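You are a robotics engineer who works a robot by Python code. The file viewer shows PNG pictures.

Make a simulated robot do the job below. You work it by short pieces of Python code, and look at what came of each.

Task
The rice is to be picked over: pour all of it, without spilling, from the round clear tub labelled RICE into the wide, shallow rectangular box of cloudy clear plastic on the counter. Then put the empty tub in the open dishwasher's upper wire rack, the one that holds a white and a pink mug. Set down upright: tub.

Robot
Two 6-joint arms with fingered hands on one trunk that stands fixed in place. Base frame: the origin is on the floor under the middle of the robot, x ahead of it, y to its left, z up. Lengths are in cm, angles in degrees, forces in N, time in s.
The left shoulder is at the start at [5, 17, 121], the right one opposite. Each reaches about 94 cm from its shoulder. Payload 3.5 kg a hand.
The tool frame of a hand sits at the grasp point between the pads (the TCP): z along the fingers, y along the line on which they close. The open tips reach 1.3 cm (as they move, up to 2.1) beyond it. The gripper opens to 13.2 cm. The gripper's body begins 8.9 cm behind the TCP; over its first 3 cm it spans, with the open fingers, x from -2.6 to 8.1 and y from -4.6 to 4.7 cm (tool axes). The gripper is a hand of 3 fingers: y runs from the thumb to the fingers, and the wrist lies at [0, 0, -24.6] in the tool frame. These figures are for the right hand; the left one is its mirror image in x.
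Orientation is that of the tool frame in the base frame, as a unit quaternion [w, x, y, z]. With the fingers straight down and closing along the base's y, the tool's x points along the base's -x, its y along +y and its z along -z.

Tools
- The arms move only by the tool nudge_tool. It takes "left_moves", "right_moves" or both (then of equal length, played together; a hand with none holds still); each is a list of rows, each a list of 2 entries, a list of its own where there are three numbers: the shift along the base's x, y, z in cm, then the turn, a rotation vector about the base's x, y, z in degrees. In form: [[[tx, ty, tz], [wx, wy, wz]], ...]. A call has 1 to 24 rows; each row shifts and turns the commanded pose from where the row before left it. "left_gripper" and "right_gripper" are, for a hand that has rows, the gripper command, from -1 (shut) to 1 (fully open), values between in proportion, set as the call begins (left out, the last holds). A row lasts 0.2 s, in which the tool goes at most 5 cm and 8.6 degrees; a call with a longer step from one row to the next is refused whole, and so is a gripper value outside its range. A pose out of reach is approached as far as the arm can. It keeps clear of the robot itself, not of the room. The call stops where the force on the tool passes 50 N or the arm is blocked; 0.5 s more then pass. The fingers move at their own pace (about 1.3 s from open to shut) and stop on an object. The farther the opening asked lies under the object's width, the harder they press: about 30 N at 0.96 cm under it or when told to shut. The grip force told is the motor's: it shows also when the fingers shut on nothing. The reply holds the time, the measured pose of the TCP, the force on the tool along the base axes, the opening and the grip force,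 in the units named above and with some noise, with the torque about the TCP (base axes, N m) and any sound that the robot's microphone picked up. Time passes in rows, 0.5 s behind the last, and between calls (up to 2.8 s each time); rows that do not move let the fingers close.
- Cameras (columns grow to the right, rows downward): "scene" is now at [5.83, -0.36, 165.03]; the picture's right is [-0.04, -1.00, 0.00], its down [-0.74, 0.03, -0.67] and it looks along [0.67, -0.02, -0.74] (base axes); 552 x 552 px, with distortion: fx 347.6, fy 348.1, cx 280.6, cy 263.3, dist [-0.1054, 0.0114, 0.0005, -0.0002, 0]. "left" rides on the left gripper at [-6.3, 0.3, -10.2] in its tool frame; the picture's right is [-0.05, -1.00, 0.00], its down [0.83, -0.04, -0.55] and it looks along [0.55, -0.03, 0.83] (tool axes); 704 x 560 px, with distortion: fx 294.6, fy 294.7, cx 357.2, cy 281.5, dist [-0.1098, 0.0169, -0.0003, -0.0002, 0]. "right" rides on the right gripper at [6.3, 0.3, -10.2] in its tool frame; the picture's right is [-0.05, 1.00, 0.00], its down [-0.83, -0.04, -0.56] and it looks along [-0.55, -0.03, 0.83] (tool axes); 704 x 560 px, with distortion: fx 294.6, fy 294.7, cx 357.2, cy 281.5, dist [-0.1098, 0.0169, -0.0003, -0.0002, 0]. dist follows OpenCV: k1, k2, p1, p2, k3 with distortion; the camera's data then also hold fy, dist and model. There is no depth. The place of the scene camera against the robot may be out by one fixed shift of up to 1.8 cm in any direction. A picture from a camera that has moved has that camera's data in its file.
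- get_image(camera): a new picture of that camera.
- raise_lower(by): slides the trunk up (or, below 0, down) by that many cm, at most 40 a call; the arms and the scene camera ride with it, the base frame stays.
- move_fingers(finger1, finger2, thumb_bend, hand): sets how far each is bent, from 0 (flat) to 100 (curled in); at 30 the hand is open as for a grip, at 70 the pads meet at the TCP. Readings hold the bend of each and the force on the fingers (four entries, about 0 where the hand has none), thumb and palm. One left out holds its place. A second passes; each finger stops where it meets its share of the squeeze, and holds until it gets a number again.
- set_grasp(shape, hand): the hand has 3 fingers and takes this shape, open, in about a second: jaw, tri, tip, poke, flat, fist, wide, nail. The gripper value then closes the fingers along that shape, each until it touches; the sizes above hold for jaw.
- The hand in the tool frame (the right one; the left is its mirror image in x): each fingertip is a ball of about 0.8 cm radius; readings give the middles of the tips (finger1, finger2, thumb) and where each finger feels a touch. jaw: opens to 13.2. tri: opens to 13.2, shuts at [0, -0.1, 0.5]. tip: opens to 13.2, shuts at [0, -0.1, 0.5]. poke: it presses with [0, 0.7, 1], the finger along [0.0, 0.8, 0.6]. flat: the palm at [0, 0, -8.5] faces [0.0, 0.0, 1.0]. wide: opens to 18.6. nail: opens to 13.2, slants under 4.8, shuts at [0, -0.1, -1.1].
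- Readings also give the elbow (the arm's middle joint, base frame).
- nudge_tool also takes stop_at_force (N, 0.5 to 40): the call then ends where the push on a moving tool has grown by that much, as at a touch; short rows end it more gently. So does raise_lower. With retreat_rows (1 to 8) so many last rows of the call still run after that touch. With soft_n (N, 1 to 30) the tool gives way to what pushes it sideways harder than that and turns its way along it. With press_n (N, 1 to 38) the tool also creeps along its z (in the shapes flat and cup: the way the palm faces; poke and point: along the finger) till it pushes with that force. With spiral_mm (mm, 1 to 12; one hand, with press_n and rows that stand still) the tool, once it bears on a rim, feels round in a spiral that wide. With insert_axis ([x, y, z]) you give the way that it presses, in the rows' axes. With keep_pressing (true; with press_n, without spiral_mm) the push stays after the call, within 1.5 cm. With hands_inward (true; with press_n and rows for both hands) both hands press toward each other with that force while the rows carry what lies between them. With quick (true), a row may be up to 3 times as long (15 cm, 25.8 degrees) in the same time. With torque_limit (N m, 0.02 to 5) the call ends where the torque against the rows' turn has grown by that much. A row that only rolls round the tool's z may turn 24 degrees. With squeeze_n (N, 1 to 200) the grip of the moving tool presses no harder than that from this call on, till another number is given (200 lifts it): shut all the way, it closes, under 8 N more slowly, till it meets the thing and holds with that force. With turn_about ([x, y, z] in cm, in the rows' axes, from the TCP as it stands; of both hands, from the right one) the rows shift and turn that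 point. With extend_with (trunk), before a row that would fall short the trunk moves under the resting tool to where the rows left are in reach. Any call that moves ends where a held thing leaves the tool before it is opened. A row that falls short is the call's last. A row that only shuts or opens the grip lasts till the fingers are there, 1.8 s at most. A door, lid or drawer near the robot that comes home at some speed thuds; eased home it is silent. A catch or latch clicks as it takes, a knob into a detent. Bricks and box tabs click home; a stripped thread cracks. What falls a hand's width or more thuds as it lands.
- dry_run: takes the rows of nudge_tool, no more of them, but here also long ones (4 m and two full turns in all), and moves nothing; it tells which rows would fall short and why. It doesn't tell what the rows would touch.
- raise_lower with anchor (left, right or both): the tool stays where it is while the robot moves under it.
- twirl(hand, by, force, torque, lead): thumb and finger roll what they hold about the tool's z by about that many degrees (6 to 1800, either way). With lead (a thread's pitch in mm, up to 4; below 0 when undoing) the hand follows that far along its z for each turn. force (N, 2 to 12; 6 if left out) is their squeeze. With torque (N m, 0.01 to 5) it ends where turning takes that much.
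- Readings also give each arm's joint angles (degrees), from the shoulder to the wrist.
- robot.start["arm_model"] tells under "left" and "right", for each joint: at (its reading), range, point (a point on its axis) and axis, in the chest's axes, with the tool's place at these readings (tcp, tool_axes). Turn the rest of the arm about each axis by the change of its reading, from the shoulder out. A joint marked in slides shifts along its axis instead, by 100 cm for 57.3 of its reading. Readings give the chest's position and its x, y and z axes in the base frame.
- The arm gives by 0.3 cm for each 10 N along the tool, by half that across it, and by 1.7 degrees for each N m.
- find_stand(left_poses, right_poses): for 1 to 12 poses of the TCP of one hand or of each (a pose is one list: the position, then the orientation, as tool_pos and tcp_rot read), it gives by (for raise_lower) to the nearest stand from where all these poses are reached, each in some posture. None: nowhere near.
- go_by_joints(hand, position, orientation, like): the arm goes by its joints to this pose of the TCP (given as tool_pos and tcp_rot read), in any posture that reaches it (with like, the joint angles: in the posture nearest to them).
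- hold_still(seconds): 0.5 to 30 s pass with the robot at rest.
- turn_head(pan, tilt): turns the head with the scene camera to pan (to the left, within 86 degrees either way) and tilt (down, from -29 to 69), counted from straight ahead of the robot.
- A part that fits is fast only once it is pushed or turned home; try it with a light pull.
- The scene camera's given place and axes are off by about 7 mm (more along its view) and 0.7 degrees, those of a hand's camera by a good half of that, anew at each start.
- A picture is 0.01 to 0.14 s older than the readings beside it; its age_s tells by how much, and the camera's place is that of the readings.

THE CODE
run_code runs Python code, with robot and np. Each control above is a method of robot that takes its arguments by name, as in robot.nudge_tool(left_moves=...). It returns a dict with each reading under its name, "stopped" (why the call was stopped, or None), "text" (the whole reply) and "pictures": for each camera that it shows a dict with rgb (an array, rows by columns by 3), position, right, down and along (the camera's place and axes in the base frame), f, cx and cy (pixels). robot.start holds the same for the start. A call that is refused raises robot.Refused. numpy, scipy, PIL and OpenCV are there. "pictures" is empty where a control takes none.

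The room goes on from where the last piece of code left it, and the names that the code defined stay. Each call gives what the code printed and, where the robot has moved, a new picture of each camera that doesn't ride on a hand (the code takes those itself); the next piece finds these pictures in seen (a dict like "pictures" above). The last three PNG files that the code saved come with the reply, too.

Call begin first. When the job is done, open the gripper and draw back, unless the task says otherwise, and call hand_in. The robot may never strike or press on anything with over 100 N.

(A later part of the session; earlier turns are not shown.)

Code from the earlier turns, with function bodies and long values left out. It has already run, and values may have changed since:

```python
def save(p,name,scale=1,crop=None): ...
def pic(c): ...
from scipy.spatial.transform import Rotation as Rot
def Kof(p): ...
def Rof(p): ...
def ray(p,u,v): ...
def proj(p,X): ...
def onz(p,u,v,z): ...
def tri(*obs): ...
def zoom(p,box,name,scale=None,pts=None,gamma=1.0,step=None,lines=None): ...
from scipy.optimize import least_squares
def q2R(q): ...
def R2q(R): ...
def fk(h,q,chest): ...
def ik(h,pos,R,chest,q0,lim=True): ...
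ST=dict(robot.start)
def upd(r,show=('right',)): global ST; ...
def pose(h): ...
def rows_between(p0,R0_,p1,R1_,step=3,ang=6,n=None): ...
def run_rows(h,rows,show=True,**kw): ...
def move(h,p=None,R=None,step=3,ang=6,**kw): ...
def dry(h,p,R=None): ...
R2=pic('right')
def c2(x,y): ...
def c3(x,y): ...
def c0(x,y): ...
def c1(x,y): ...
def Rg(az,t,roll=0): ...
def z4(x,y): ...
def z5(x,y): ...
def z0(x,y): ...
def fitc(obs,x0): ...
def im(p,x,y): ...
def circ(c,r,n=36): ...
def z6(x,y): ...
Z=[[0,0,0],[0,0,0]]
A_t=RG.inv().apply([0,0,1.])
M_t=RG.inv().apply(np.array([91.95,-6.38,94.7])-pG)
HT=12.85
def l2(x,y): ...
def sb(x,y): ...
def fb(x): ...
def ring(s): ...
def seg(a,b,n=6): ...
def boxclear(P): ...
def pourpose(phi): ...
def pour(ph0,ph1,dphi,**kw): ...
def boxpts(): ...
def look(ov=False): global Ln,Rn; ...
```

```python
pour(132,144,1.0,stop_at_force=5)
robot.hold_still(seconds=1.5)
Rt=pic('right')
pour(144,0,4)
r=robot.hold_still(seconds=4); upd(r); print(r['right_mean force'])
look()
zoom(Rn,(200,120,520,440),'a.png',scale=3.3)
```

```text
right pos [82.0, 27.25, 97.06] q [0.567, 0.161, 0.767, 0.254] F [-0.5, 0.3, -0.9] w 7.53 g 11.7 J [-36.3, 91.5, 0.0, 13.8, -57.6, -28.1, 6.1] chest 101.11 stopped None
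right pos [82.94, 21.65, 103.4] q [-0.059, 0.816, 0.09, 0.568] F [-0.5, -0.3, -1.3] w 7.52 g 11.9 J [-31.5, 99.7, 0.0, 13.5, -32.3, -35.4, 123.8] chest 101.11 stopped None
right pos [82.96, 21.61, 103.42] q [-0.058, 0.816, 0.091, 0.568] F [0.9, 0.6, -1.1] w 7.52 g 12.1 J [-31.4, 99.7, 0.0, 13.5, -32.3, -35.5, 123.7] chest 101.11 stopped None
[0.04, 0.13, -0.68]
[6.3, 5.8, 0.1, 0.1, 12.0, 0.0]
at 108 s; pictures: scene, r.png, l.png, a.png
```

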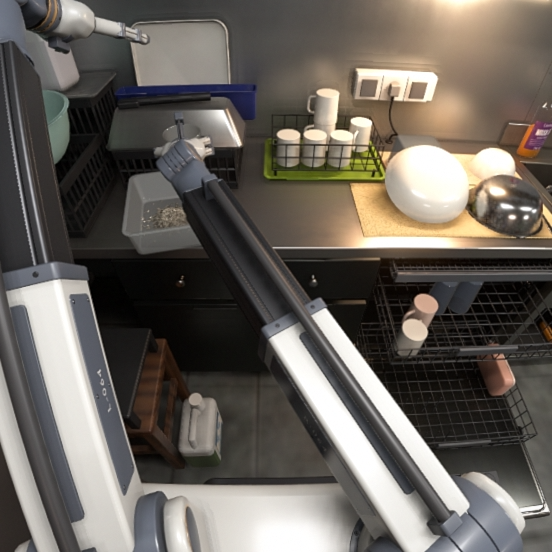

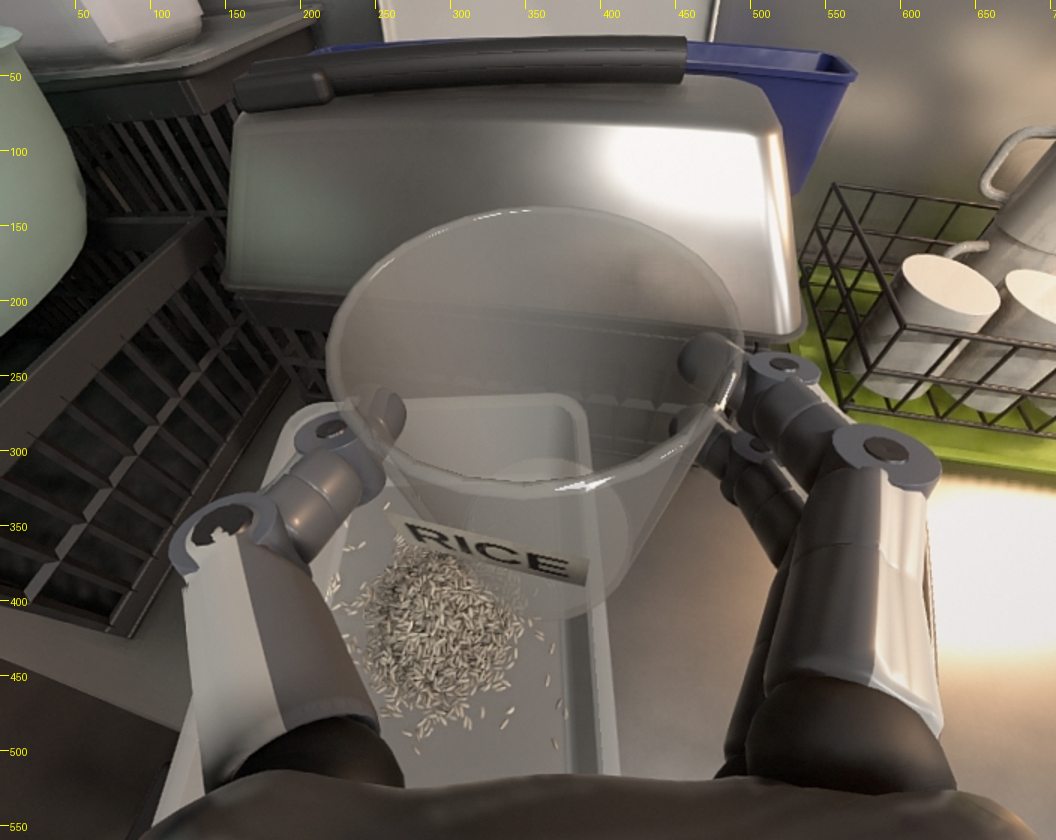

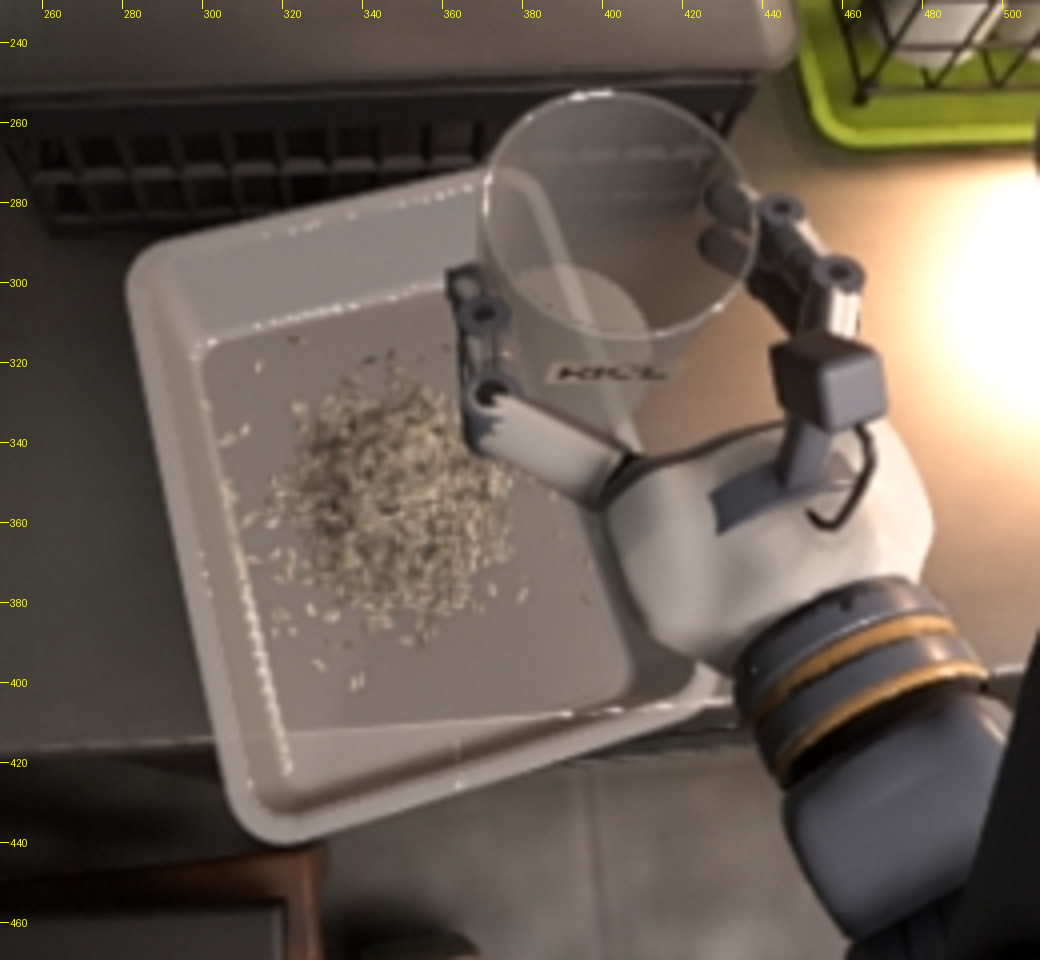

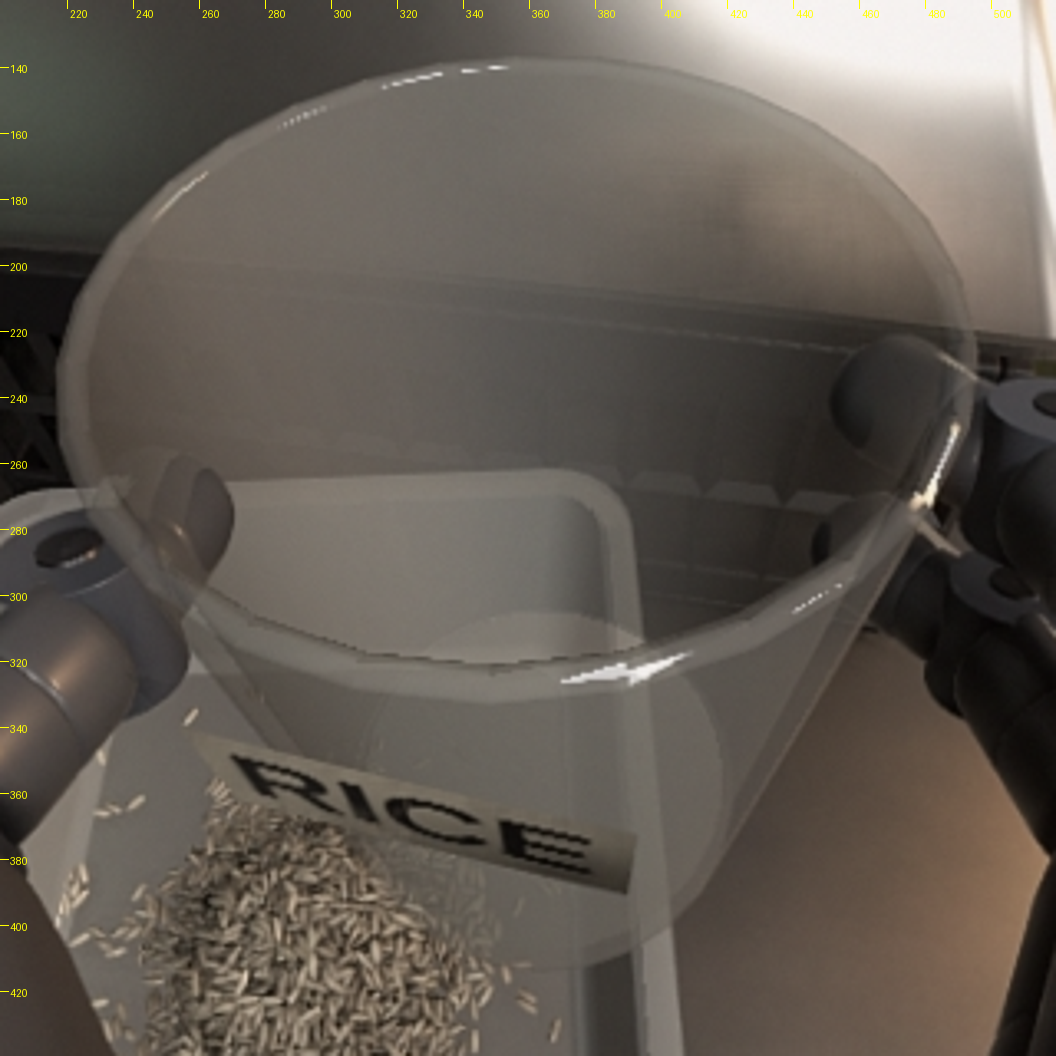

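```python
def toolcam(P,pos,q):
    R=q2R(q).inv(); d=dict(P); d['position']=R.apply(np.array(P['position'])-pos)
    for k in('right','down','along'): d[k]=R.apply(np.array(P[k]))
    return d
ps=[([84.0,22.65,98.37],[0.364,0.521,0.601,0.485]),([83.4,24.39,96.93],[0.449,0.407,0.676,0.42]),([83.07,25.59,96.52],[0.492,0.332,0.716,0.369]),([82.18,26.49,96.93],[0.532,0.246,0.748,0.31])]
cs=[toolcam(Ln,*p) for p in ps]
def T4(pts): return tri(*[(c,250+x/4-.5,230+y/4-.5) for c,(x,y) in zip(cs,pts)])
print(T4([(790,487),(727,502),(688,507),(660,527)]))
print(T4([(830,565),(770,590),(732,592),(700,612)]))
print('cam',T4([(485,615),(428,668),(410,690),(412,722)]))
print('wrist ring right',T4([(853,690),(782,720),(746,742),(724,775)]))
p,R=pose('right'); ct=toolcam(Rn,p,R2q(R))
def za(x,y): return (200+x/3.3-.5,120+y/3.3-.5)
rimp=[za(*v) for v in[(70,420),(110,250),(180,195),(290,118),(410,78),(560,64),(760,100),(900,205),(965,350),(935,475),(820,600),(630,670),(480,683),(270,628),(140,540)]]
botp=[za(*v) for v in[(540,970),(620,950),(700,885),(440,945)]]
def tubres(x):
    M=x[:3]; a=Rot.from_rotvec([0,x[3],x[4]]).apply(A_t); o=[]
    for pts,c,rr in((rimp,M,4.37),(botp,M-HT*a,3.69)):
        for u,v in pts:
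            oo,d=ray(ct,u,v); X=oo+d*((c-oo)@a)/(d@a); o.append(np.linalg.norm(X-c)-rr)
    return o
s=least_squares(tubres,np.r_[M_t,0,0]); print(s.x[:3],np.degrees(s.x[3:]),np.array(s.fun))
```

```text
(array([-4.77,  0.14, -9.97]), [0.11, 0.16, 0.05, 0.15])
(array([ -4.81,  -0.06, -13.12]), [0.17, 0.2, 0.05, 0.08])
cam (array([  6.95,   0.38, -11.52]), [0.17, 0.09, 0.06, 0.08])
wrist ring right (array([ -3.36,   0.06, -17.41]), [0.32, 0.24, 0.19, 0.34])
[ 3.1   0.11 -1.04] [0.26 0.86] [ 0.03  0.09 -0.15 -0.03  0.01  0.04  0.11 -0.08 -0.06 -0.03  0.04  0.02
  0.03 -0.05 -0.05  0.   -0.05  0.03  0.09]
at 108 s; pictures: none, as the robot has not moved
```

```python
M_t=s.x[:3].copy(); A_t=Rot.from_rotvec([0,s.x[3],s.x[4]]).apply(A_t); B_t=M_t-HT*A_t
def upright(R):
    a=R.apply(A_t); ax=np.cross(a,[0,0,1.]); n=np.linalg.norm(ax)
    return Rot.from_rotvec(ax/n*np.arcsin(n))*R
Rp=upright(Rg(-8,20))
way=[([76,0,104],Rg(10,20)),([70,-25,104],Rg(3,20)),([65,-47,102],Rg(-4,20)),([58,-70,96],Rp)]
ch=np.array(ST['chest position']); q=ST['right_joint angles']
for p,R in way:
    q,e=ik('right',np.array(p),R,ch,q); print(q,round(e,2))
q,e=ik('right',np.array([57.8,-72,63]),Rp,ch-[0,0,15],q); print(q,e)
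for p,R in way: 
    r=move('right',p,R,step=2.2)
    if r['stopped']: break
grid=np.array([[51.5+4.17*i,-86.15+4.08*j,53.3] for i in range(6) for j in range(14)])
zoom(R2,(160,130,480,300),'a.png',scale=3.6,gamma=.7,pts=grid)
R12=pic('right'); zoom(R12,(0,0,704,560),'r.png',scale=1.5,gamma=.8,pts=grid)
L4=pic('left'); zoom(L4,(230,220,560,500),'l.png',scale=3.3,gamma=.8)
```

```text
[-14.97 102.62   0.     5.25  -8.6  -33.04  98.95] 0.0
[ 12.5  104.61   0.     1.35  24.12 -37.87  65.11] 0.0
[ 37.62 101.15   0.     3.17  46.81 -45.48  40.39] 0.0
[ 58.84  93.09   0.     9.3   62.88 -54.73  18.39] 0.0
[ 60.01  76.04   0.    11.22  75.57 -49.71  -2.34] 3.2282187693107586e-14
right pos [75.86, -0.16, 104.15] q [-0.053, 0.816, 0.068, 0.571] F [0.8, 0.0, -0.9] w 7.52 g 11.8 J [-15.0, 103.1, 0.0, 5.2, -8.4, -33.4, 99.3] chest 101.11 stopped None
right pos [69.86, -24.69, 103.94] q [-0.011, 0.819, 0.022, 0.573] F [-0.5, -0.4, -0.1] w 7.52 g 11.9 J [11.9, 105.0, 0.0, 1.2, 22.6, -37.8, 66.3] chest 101.11 stopped None
right pos [65.13, -47.15, 101.97] q [0.017, 0.819, -0.028, 0.573] F [0.5, 0.1, -0.4] w 7.52 g 12.2 J [37.8, 101.3, 0.0, 3.2, 47.2, -45.7, 40.3] chest 101.11 stopped None
right pos [58.24, -69.83, 95.99] q [0.045, 0.815, -0.053, 0.575] F [0.3, -0.8, -0.9] w 7.54 g 12.2 J [58.7, 93.1, 0.0, 9.2, 63.3, -54.6, 18.2] chest 101.05 stopped None
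at 119 s; pictures: scene, a.png, r.png, l.png
```

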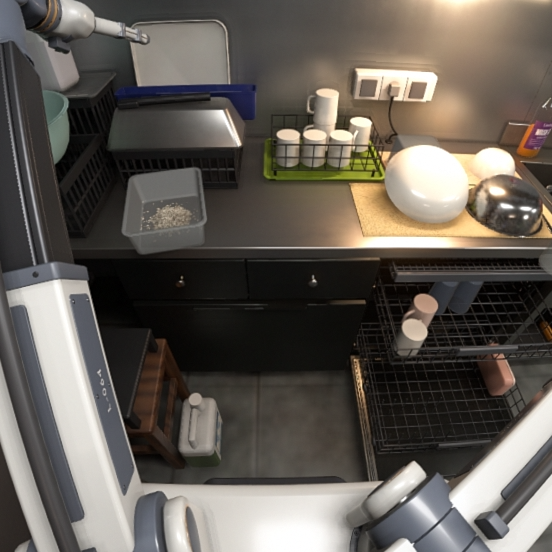

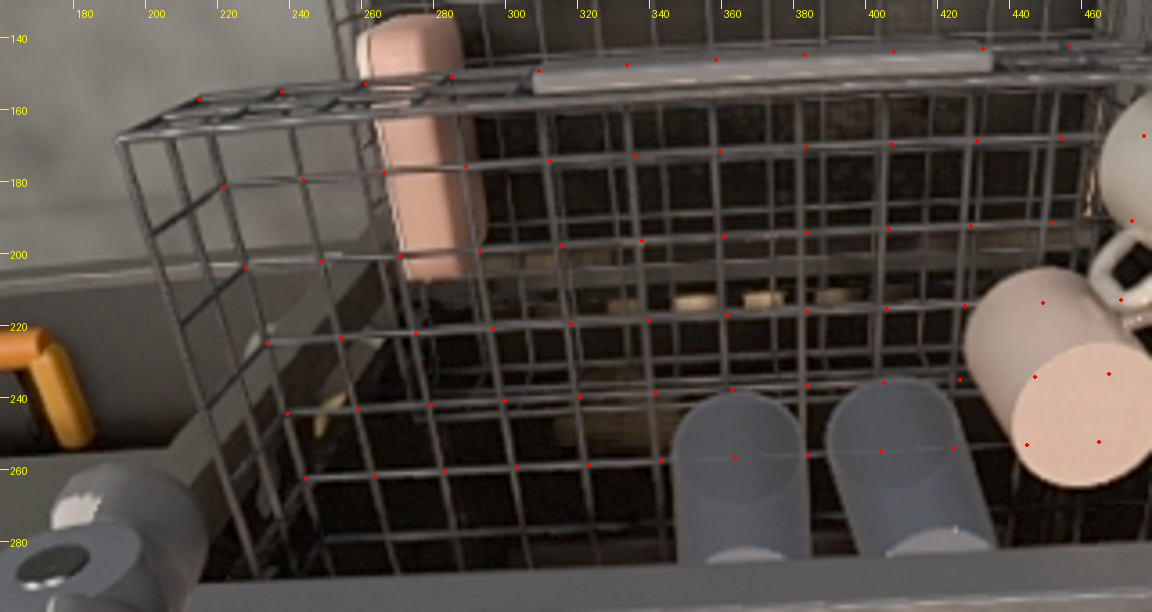

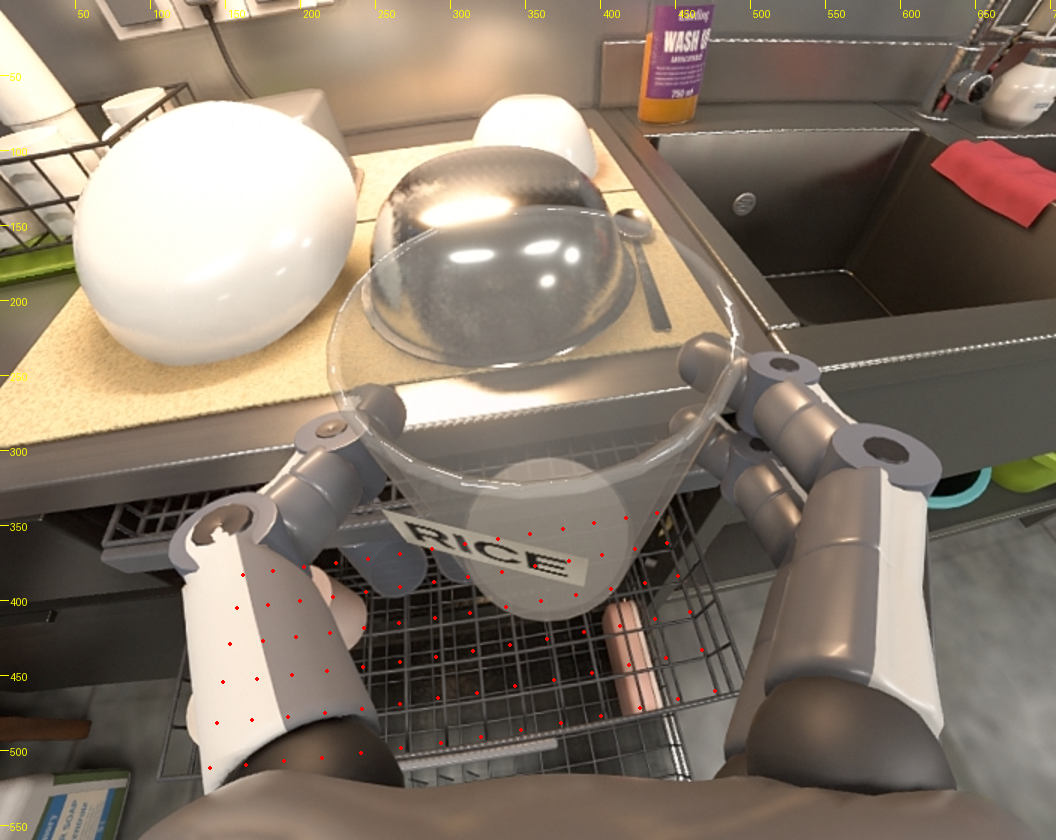

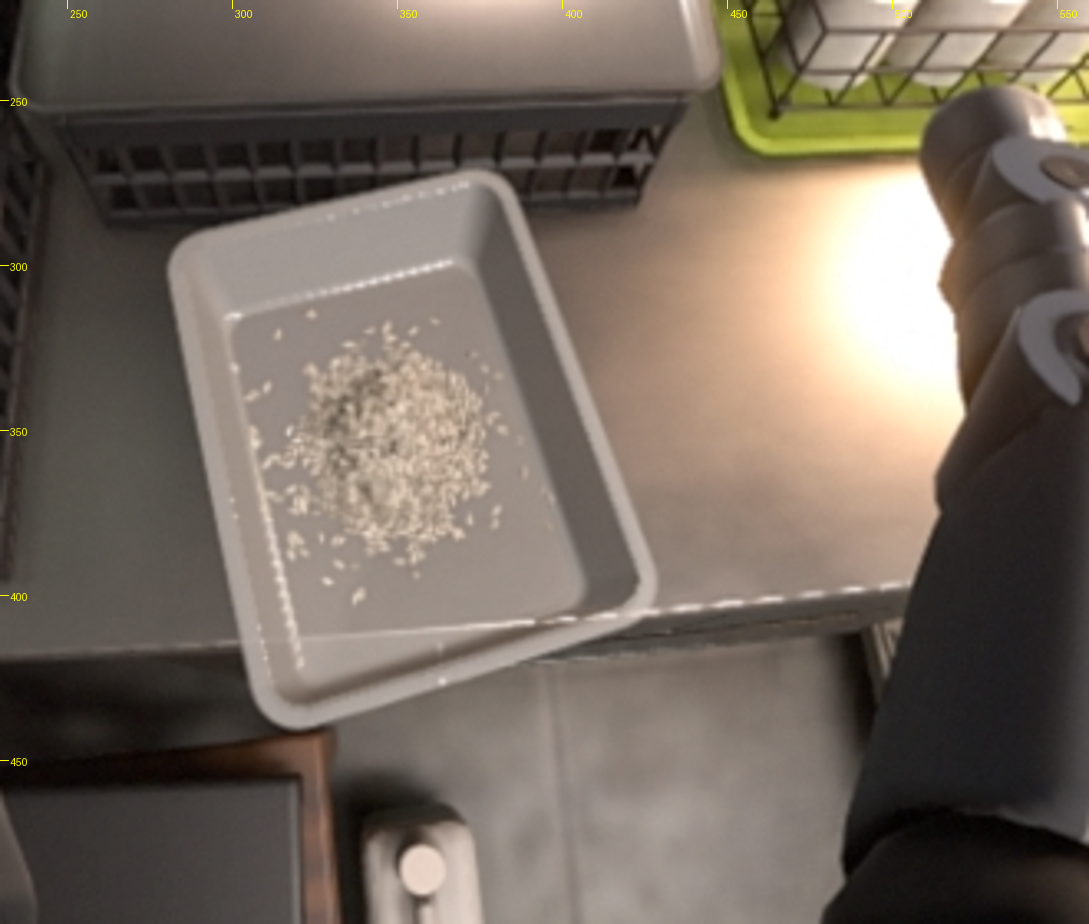

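```python
move('right',[58,-72,96],Rp)
r=robot.raise_lower(by=-14); upd(r,('left','right'))
r=robot.turn_head(pan=-42,tilt=48); upd(r,())
R13=pic('right'); zoom(R13,(200,330,600,560),'a.png',scale=3,gamma=.7,pts=grid,step=20)
move('right',[58,-72,74],Rp,step=1.5,stop_at_force=4)
R14=pic('right'); zoom(R14,(0,0,704,560),'r.png',scale=1.7,gamma=.7,pts=grid,step=20)
```

```text
right pos [57.85, -72.1, 95.97] q [0.044, 0.815, -0.053, 0.575] F [-0.4, 1.4, -1.0] w 7.54 g 11.8 J [60.0, 93.0, 0.0, 10.2, 63.8, -55.7, 17.3] chest 101.05 stopped None
left pos [71.77, 29.87, 116.23] q [0.515, 0.038, 0.856, -0.022] F [-0.4, 0.3, 0.0] w 13.19 g 0.0 J [18.1, 130.7, 0.0, 11.8, 21.3, -71.9, 71.7] chest 87.04 stopped None
right pos [57.81, -72.05, 81.95] q [0.045, 0.815, -0.053, 0.575] F [0.0, 0.6, -1.2] w 7.54 g 12.6 J [60.0, 93.2, 0.0, 10.2, 63.6, -55.7, 17.5] chest 87.04 stopped None
right pos [57.91, -72.12, 74.02] q [0.045, 0.816, -0.054, 0.574] F [-0.6, 0.1, -0.7] w 7.54 g 11.8 J [59.9, 85.5, 0.0, 10.3, 68.6, -52.5, 9.0] chest 87.04 stopped None
at 127 s; pictures: scene, a.png, r.png
```

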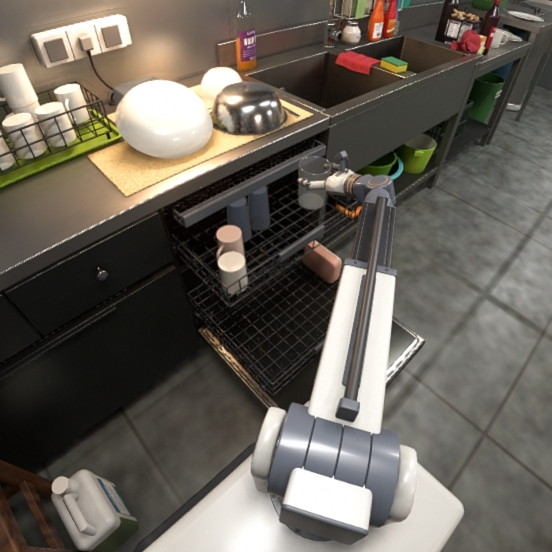

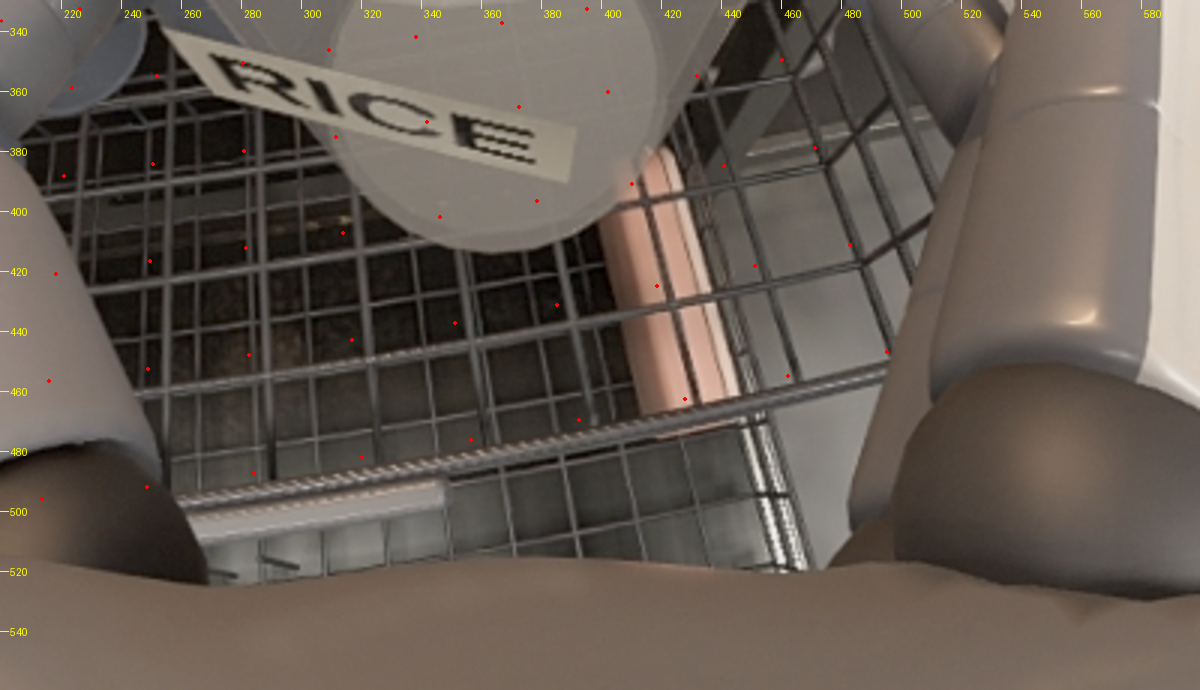

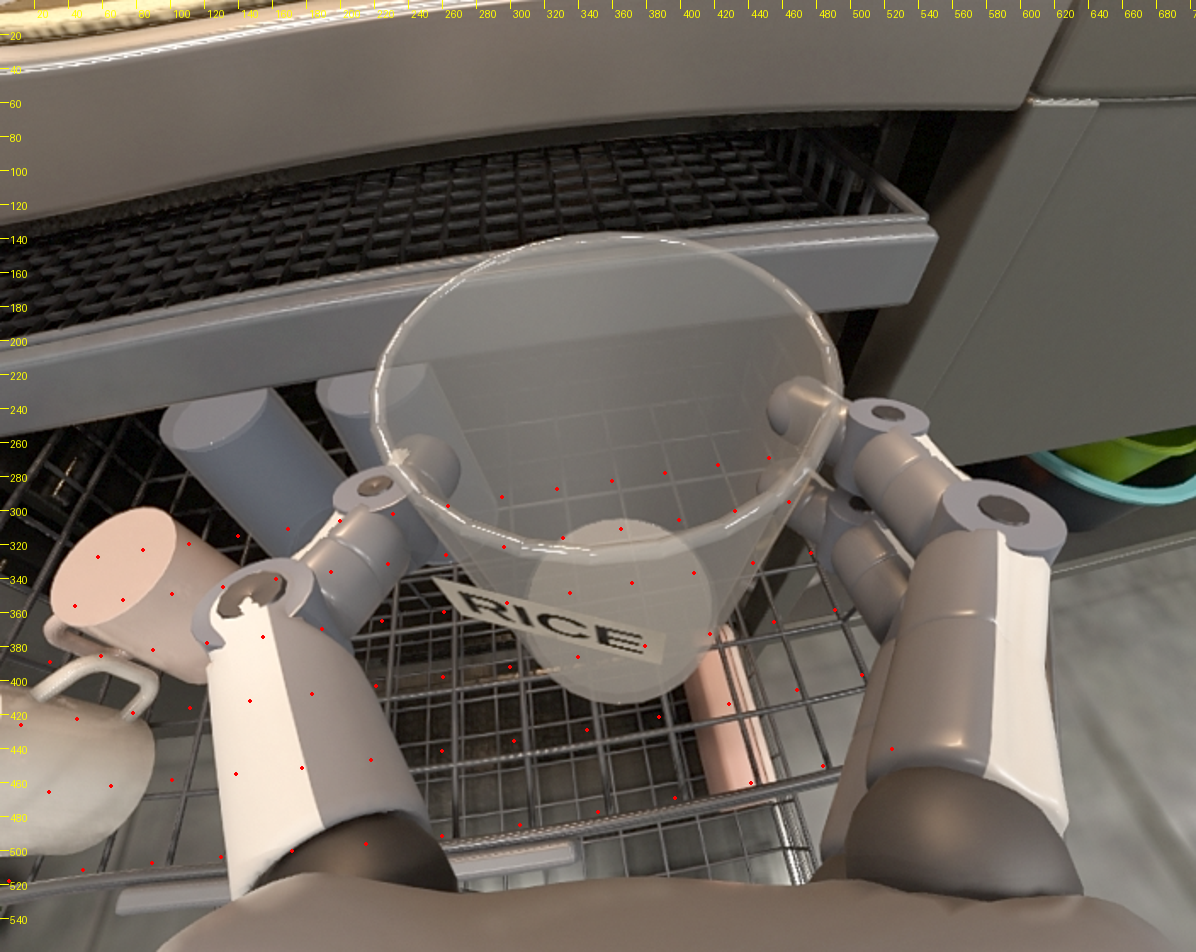

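```python
def a13(x,y): return (R13,200+x/3-.5,330+y/3-.5)
def a14(x,y): return (R14,x/1.7-.5,y/1.7-.5)
for v in [(268,376),(370,360),(474,343),(575,326),(674,304),(862,265),(264,266),(360,252),(645,202),(738,183)]:
    print(v,onz(*a13(*v),53.3))
print('handle end',tri(a13(445,495),a14(580,853)))
grid2=grid+[-0.8,-0.55,0]
p,R=pose('right'); print('tub base',p+R.apply(B_t),'axis',R.apply(A_t))
zoom(R14,(230,340,530,530),'a.png',scale=4,gamma=.7,pts=grid2,step=20)
```

```text
(268, 376) [ 54.82 -62.37  53.3 ]
(370, 360) [ 54.84 -66.38  53.3 ]
(474, 343) [ 54.83 -70.47  53.3 ]
(575, 326) [ 54.78 -74.46  53.3 ]
(674, 304) [ 54.88 -78.48  53.3 ]
(862, 265) [ 54.83 -86.37  53.3 ]
(264, 266) [ 59.   -62.39  53.3 ]
(360, 252) [ 58.98 -66.38  53.3 ]
(645, 202) [ 59.   -78.35  53.3 ]
(738, 183) [ 59.03 -82.42  53.3 ]
handle end (array([ 49.79, -68.51,  51.58]), [0.03, 0.03])
tub base [ 57.99 -72.21  64.44] axis [-0.  0.  1.]
at 127 s; pictures: a.png
```

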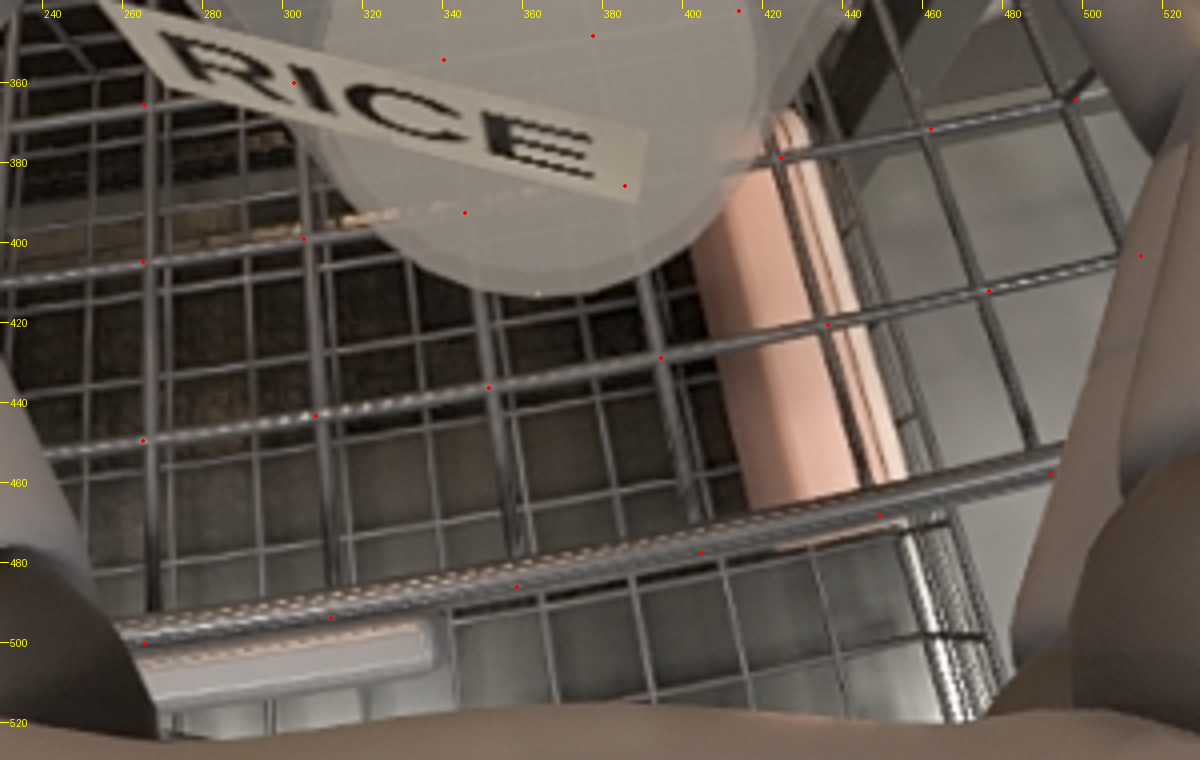

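```python
def tcp_for(base,R): return np.array(base)-R.apply(B_t)
move('right',tcp_for([57.1,-72.5,63],Rp),Rp,step=.7)
move('right',tcp_for([57.1,-72.5,55.3],Rp),Rp,step=.5,stop_at_force=3)
p,R=pose('right'); print('tub base',p+R.apply(B_t),'axis',R.apply(A_t))
R15=pic('right'); zoom(R15,(0,0,704,560),'r.png',scale=1.7,gamma=.7,pts=grid2-[0,0,.5],step=20)
zoom(pic('scene'),(230,140,410,300),'a.png',scale=6,gamma=.7)
```

```text
right pos [57.08, -72.29, 72.58] q [0.045, 0.816, -0.054, 0.574] F [-0.5, -0.2, -1.3] w 7.54 g 12.5 J [60.8, 84.2, 0.0, 10.3, 69.7, -52.8, 7.1] chest 87.04 stopped None
right pos [57.1, -72.48, 64.93] q [0.045, 0.816, -0.054, 0.574] F [-0.4, 0.2, -0.8] w 7.54 g 12.1 J [60.8, 77.0, 0.0, 11.0, 75.1, -50.8, -1.6] chest 87.04 stopped None
tub base [ 57.18 -72.57  55.35] axis [-0.  0.  1.]
at 132 s; pictures: scene, r.png, a.png
```

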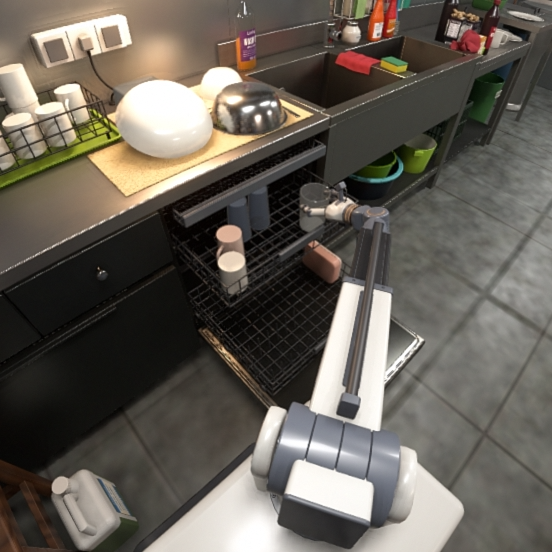

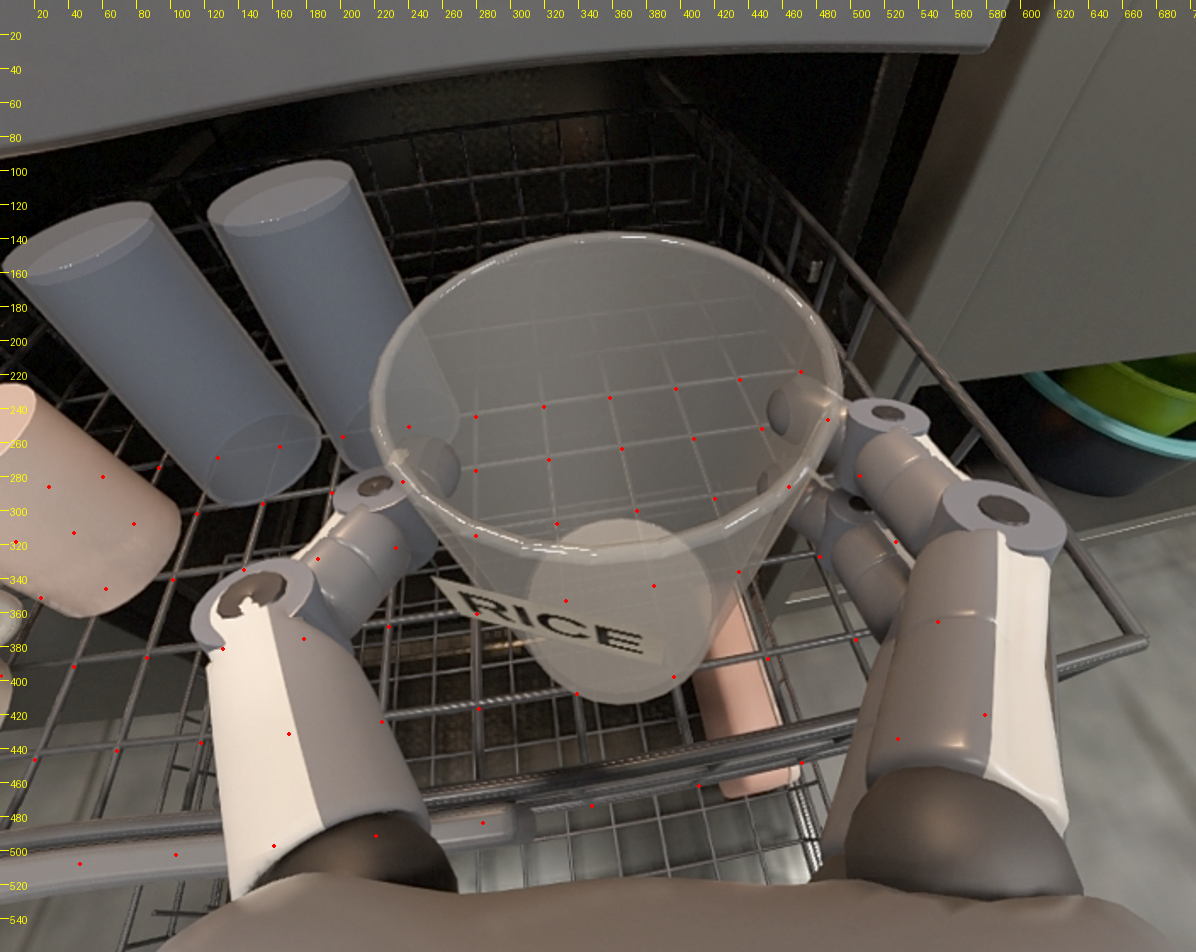

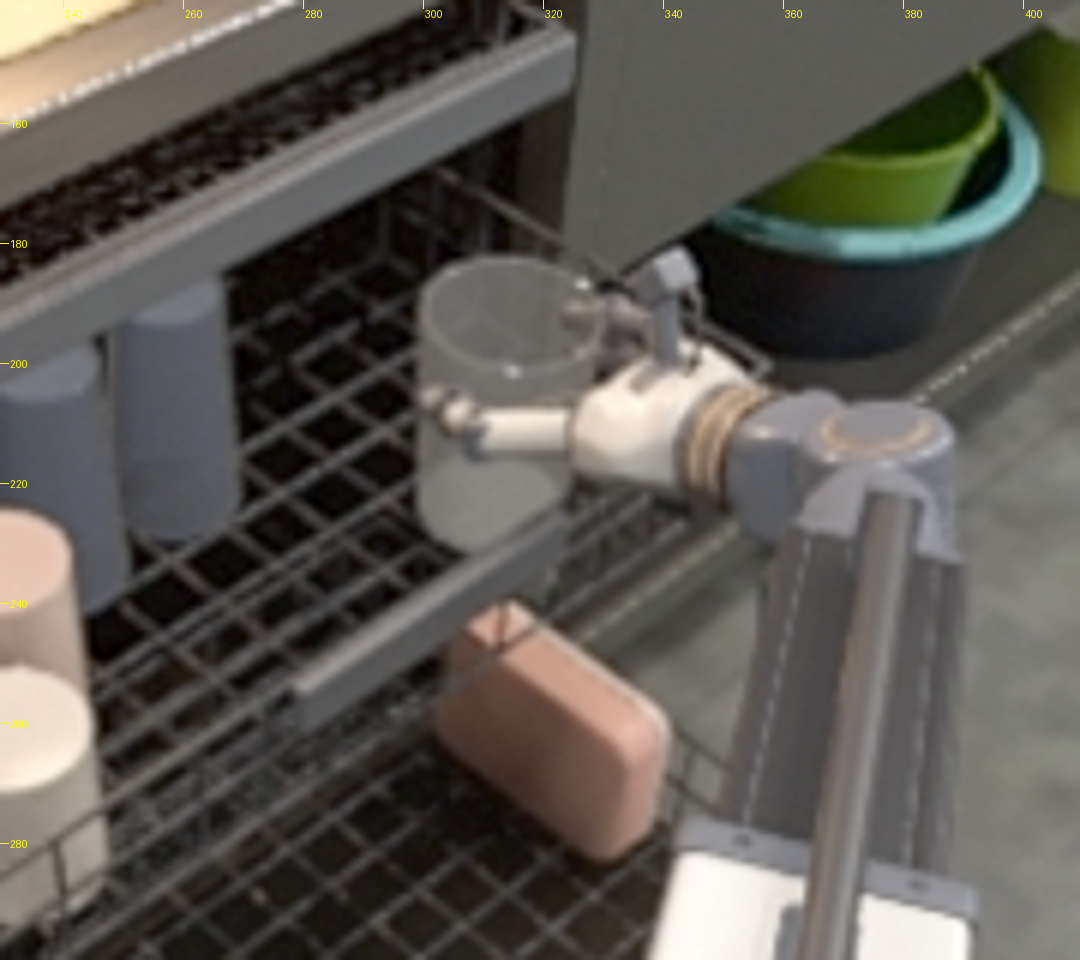

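```python
r=run_rows('right',[[[0,0,-0.15],[0,0,0]]]*22,stop_at_force=2.5)
p,R=pose('right'); print('tub base',p+R.apply(B_t))
r=robot.hold_still(seconds=2); upd(r); print(r['right_mean force'],r['right_ft_torque'],r['right_finger forces'],r.get('right_touch'))
R16=pic('right'); zoom(R16,(0,0,704,560),'r.png',scale=1.7,gamma=.7,step=20)
```

```text
right pos [57.14, -72.5, 63.1] q [0.044, 0.816, -0.054, 0.573] F [-0.5, 0.3, -0.5] w 7.54 g 11.6 J [60.9, 75.4, 0.0, 11.3, 76.3, -50.4, -3.6] chest 87.03 stopped stopped in row 15 (right hand): the force on the tool changed by as much as was asked; the commanded pose now lies on the row's line, as far along as the tool got
tub base [ 57.21 -72.58  53.52]
right pos [57.14, -72.5, 63.1] q [0.045, 0.816, -0.054, 0.574] F [0.9, -0.4, -0.3] w 7.54 g 11.8 J [60.9, 75.4, 0.0, 11.3, 76.3, -50.4, -3.6] chest 87.04 stopped None
[0.06, -0.1, -0.01] [0.04, 0.01, -0.04] [6.1, 5.9, 0.0, 0.1, 12.1, 0.1] [[1.22, 3.88, 0.4], [-1.17, 3.9, 0.4], [-0.01, -4.27, 0.52]]
at 137 s; pictures: scene, r.png
```

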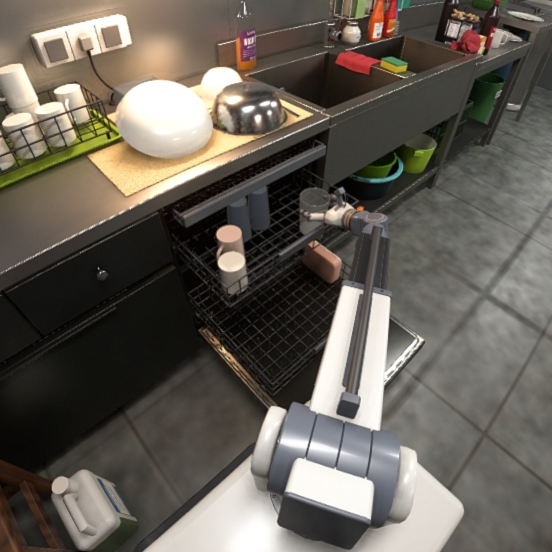

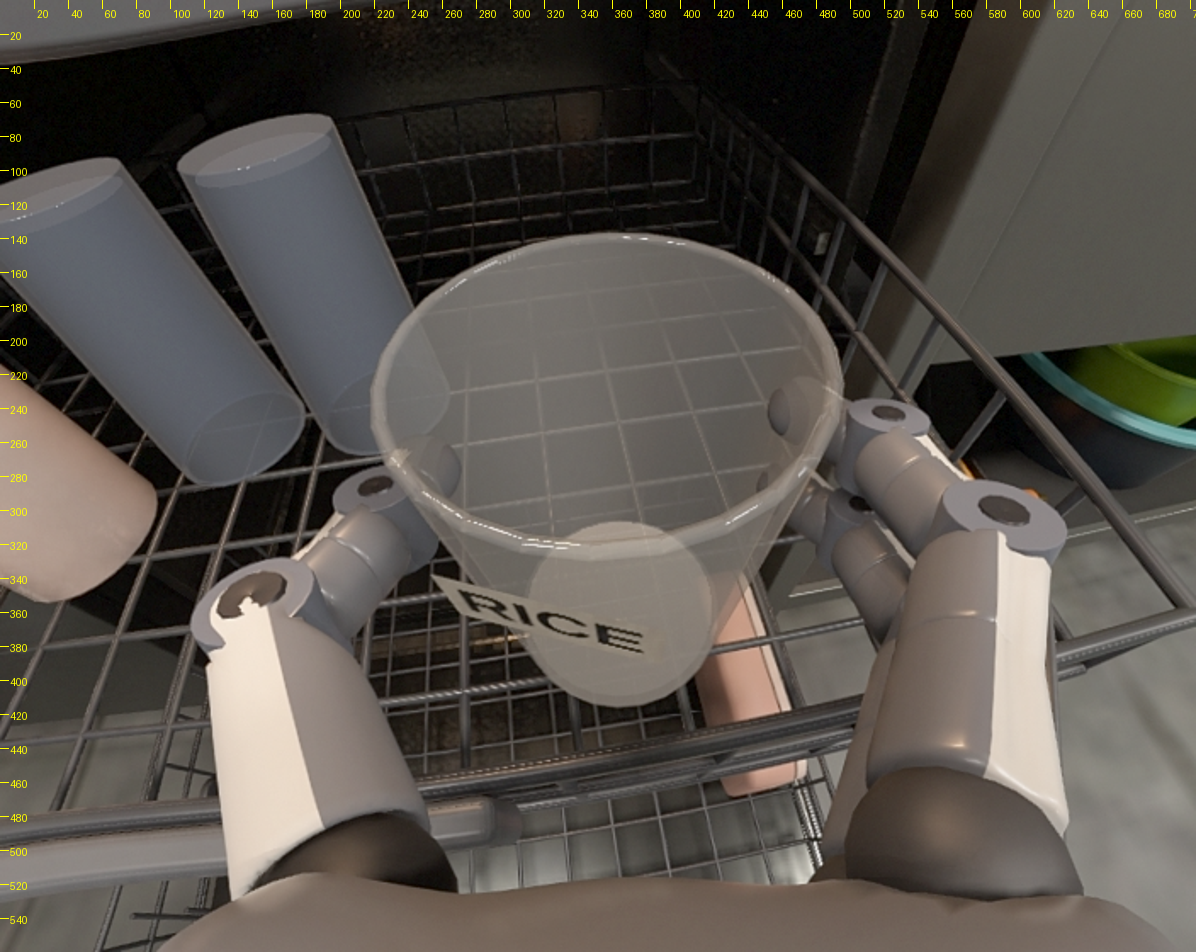

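```python
r=run_rows('right',[Z]*5,right_gripper=0.45)
r=run_rows('right',[Z]*5,right_gripper=0.85)
print(r['right_mean force'],r['right_finger forces'],r['right_fingertips'])
R17=pic('right'); zoom(R17,(0,0,704,560),'r.png',scale=1.7,gamma=.7,step=20)
```

```text
right pos [57.14, -72.5, 63.1] q [0.045, 0.816, -0.053, 0.574] F [-0.1, -0.7, -0.7] w 9.21 g 0.0 J [60.9, 75.4, 0.0, 11.3, 76.4, -50.4, -3.7] chest 87.04 stopped None
right pos [57.14, -72.5, 63.1] q [0.045, 0.816, -0.053, 0.574] F [-0.7, 0.5, -0.8] w 12.13 g 0.0 J [60.9, 75.4, 0.0, 11.3, 76.4, -50.4, -3.7] chest 87.04 stopped None
[0.02, -0.08, 0.0] [0.0, 0.1, 0.1, 0.0, 0.0, 0.0] [[1.19, 6.96, 0.49], [-1.19, 6.94, 0.5], [-0.02, -7.0, 0.42]]
at 141 s; pictures: scene, r.png
```

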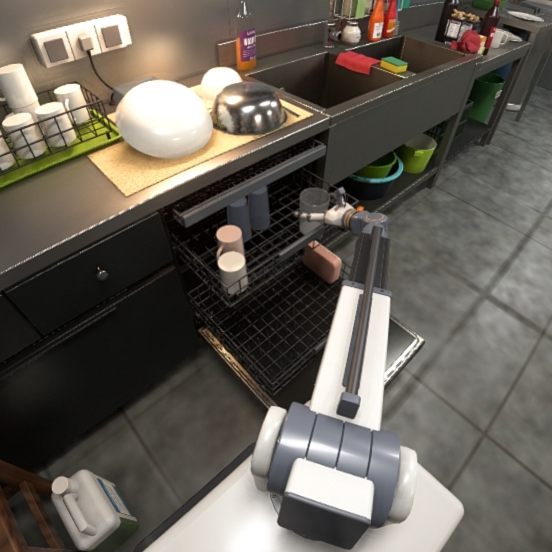

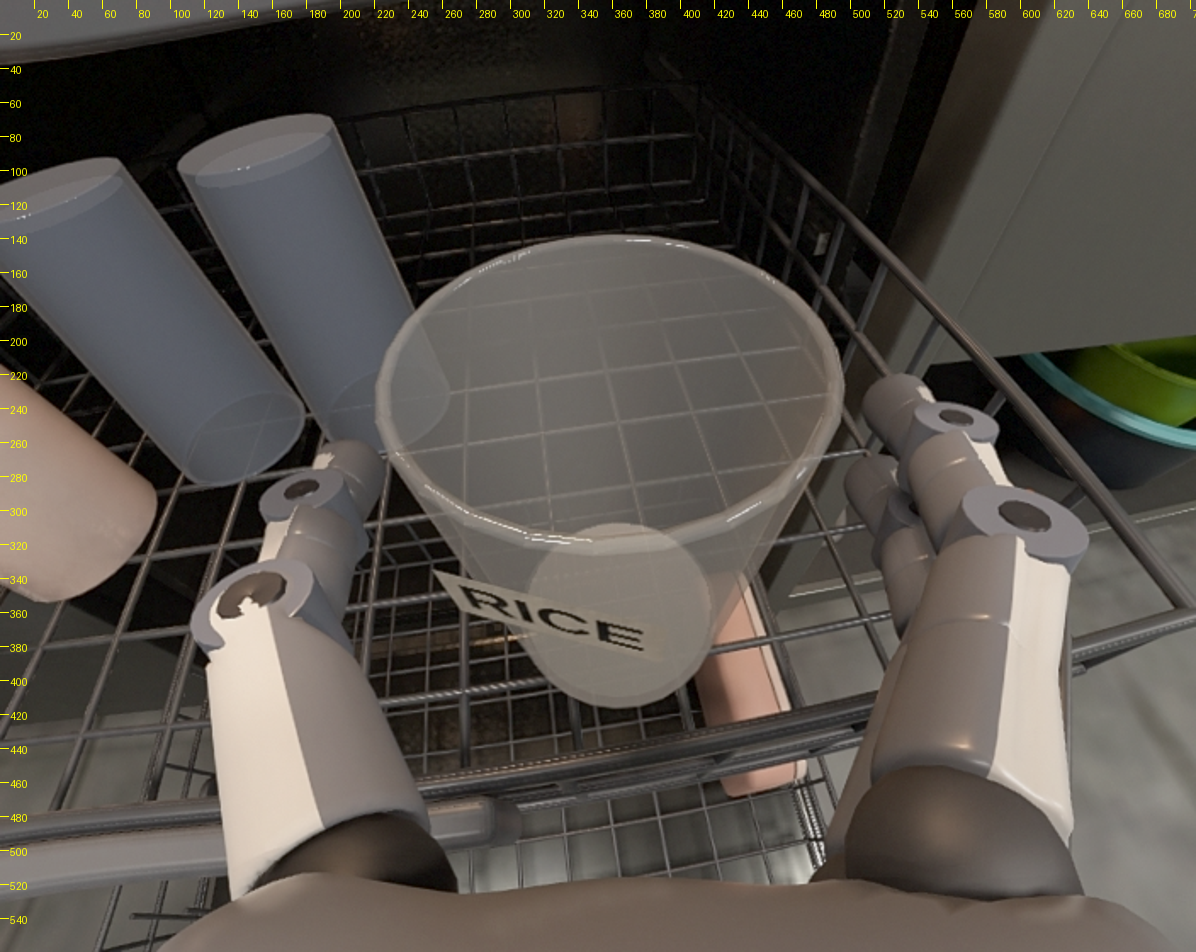

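```python
p,R=pose('right')
r=move('right',p+[-1.5,0.2,5],step=.5,stop_at_force=3)
if not r['stopped']:
    r=move('right',p+[-7,1,14],step=1.2,stop_at_force=4,right_gripper=1)
R18=pic('right'); zoom(R18,(0,0,704,560),'r.png',scale=1.5,gamma=.7,pts=np.r_[circ([57.21,-72.58,53.5],3.7),circ([57.21,-72.58,53.5+HT],4.4)])
```

```text
right pos [55.41, -72.4, 67.95] q [0.045, 0.816, -0.053, 0.574] F [0.0, -0.7, 0.2] w 12.13 g 0.0 J [62.1, 79.7, 0.0, 10.2, 73.0, -52.7, 1.2] chest 87.04 stopped None
right pos [50.16, -71.41, 77.17] q [0.045, 0.816, -0.054, 0.574] F [0.3, -0.3, 0.3] w 13.15 g 0.1 J [66.5, 88.4, 0.0, 7.9, 68.0, -59.7, 9.4] chest 87.04 stopped None
at 149 s; pictures: scene, r.png
```

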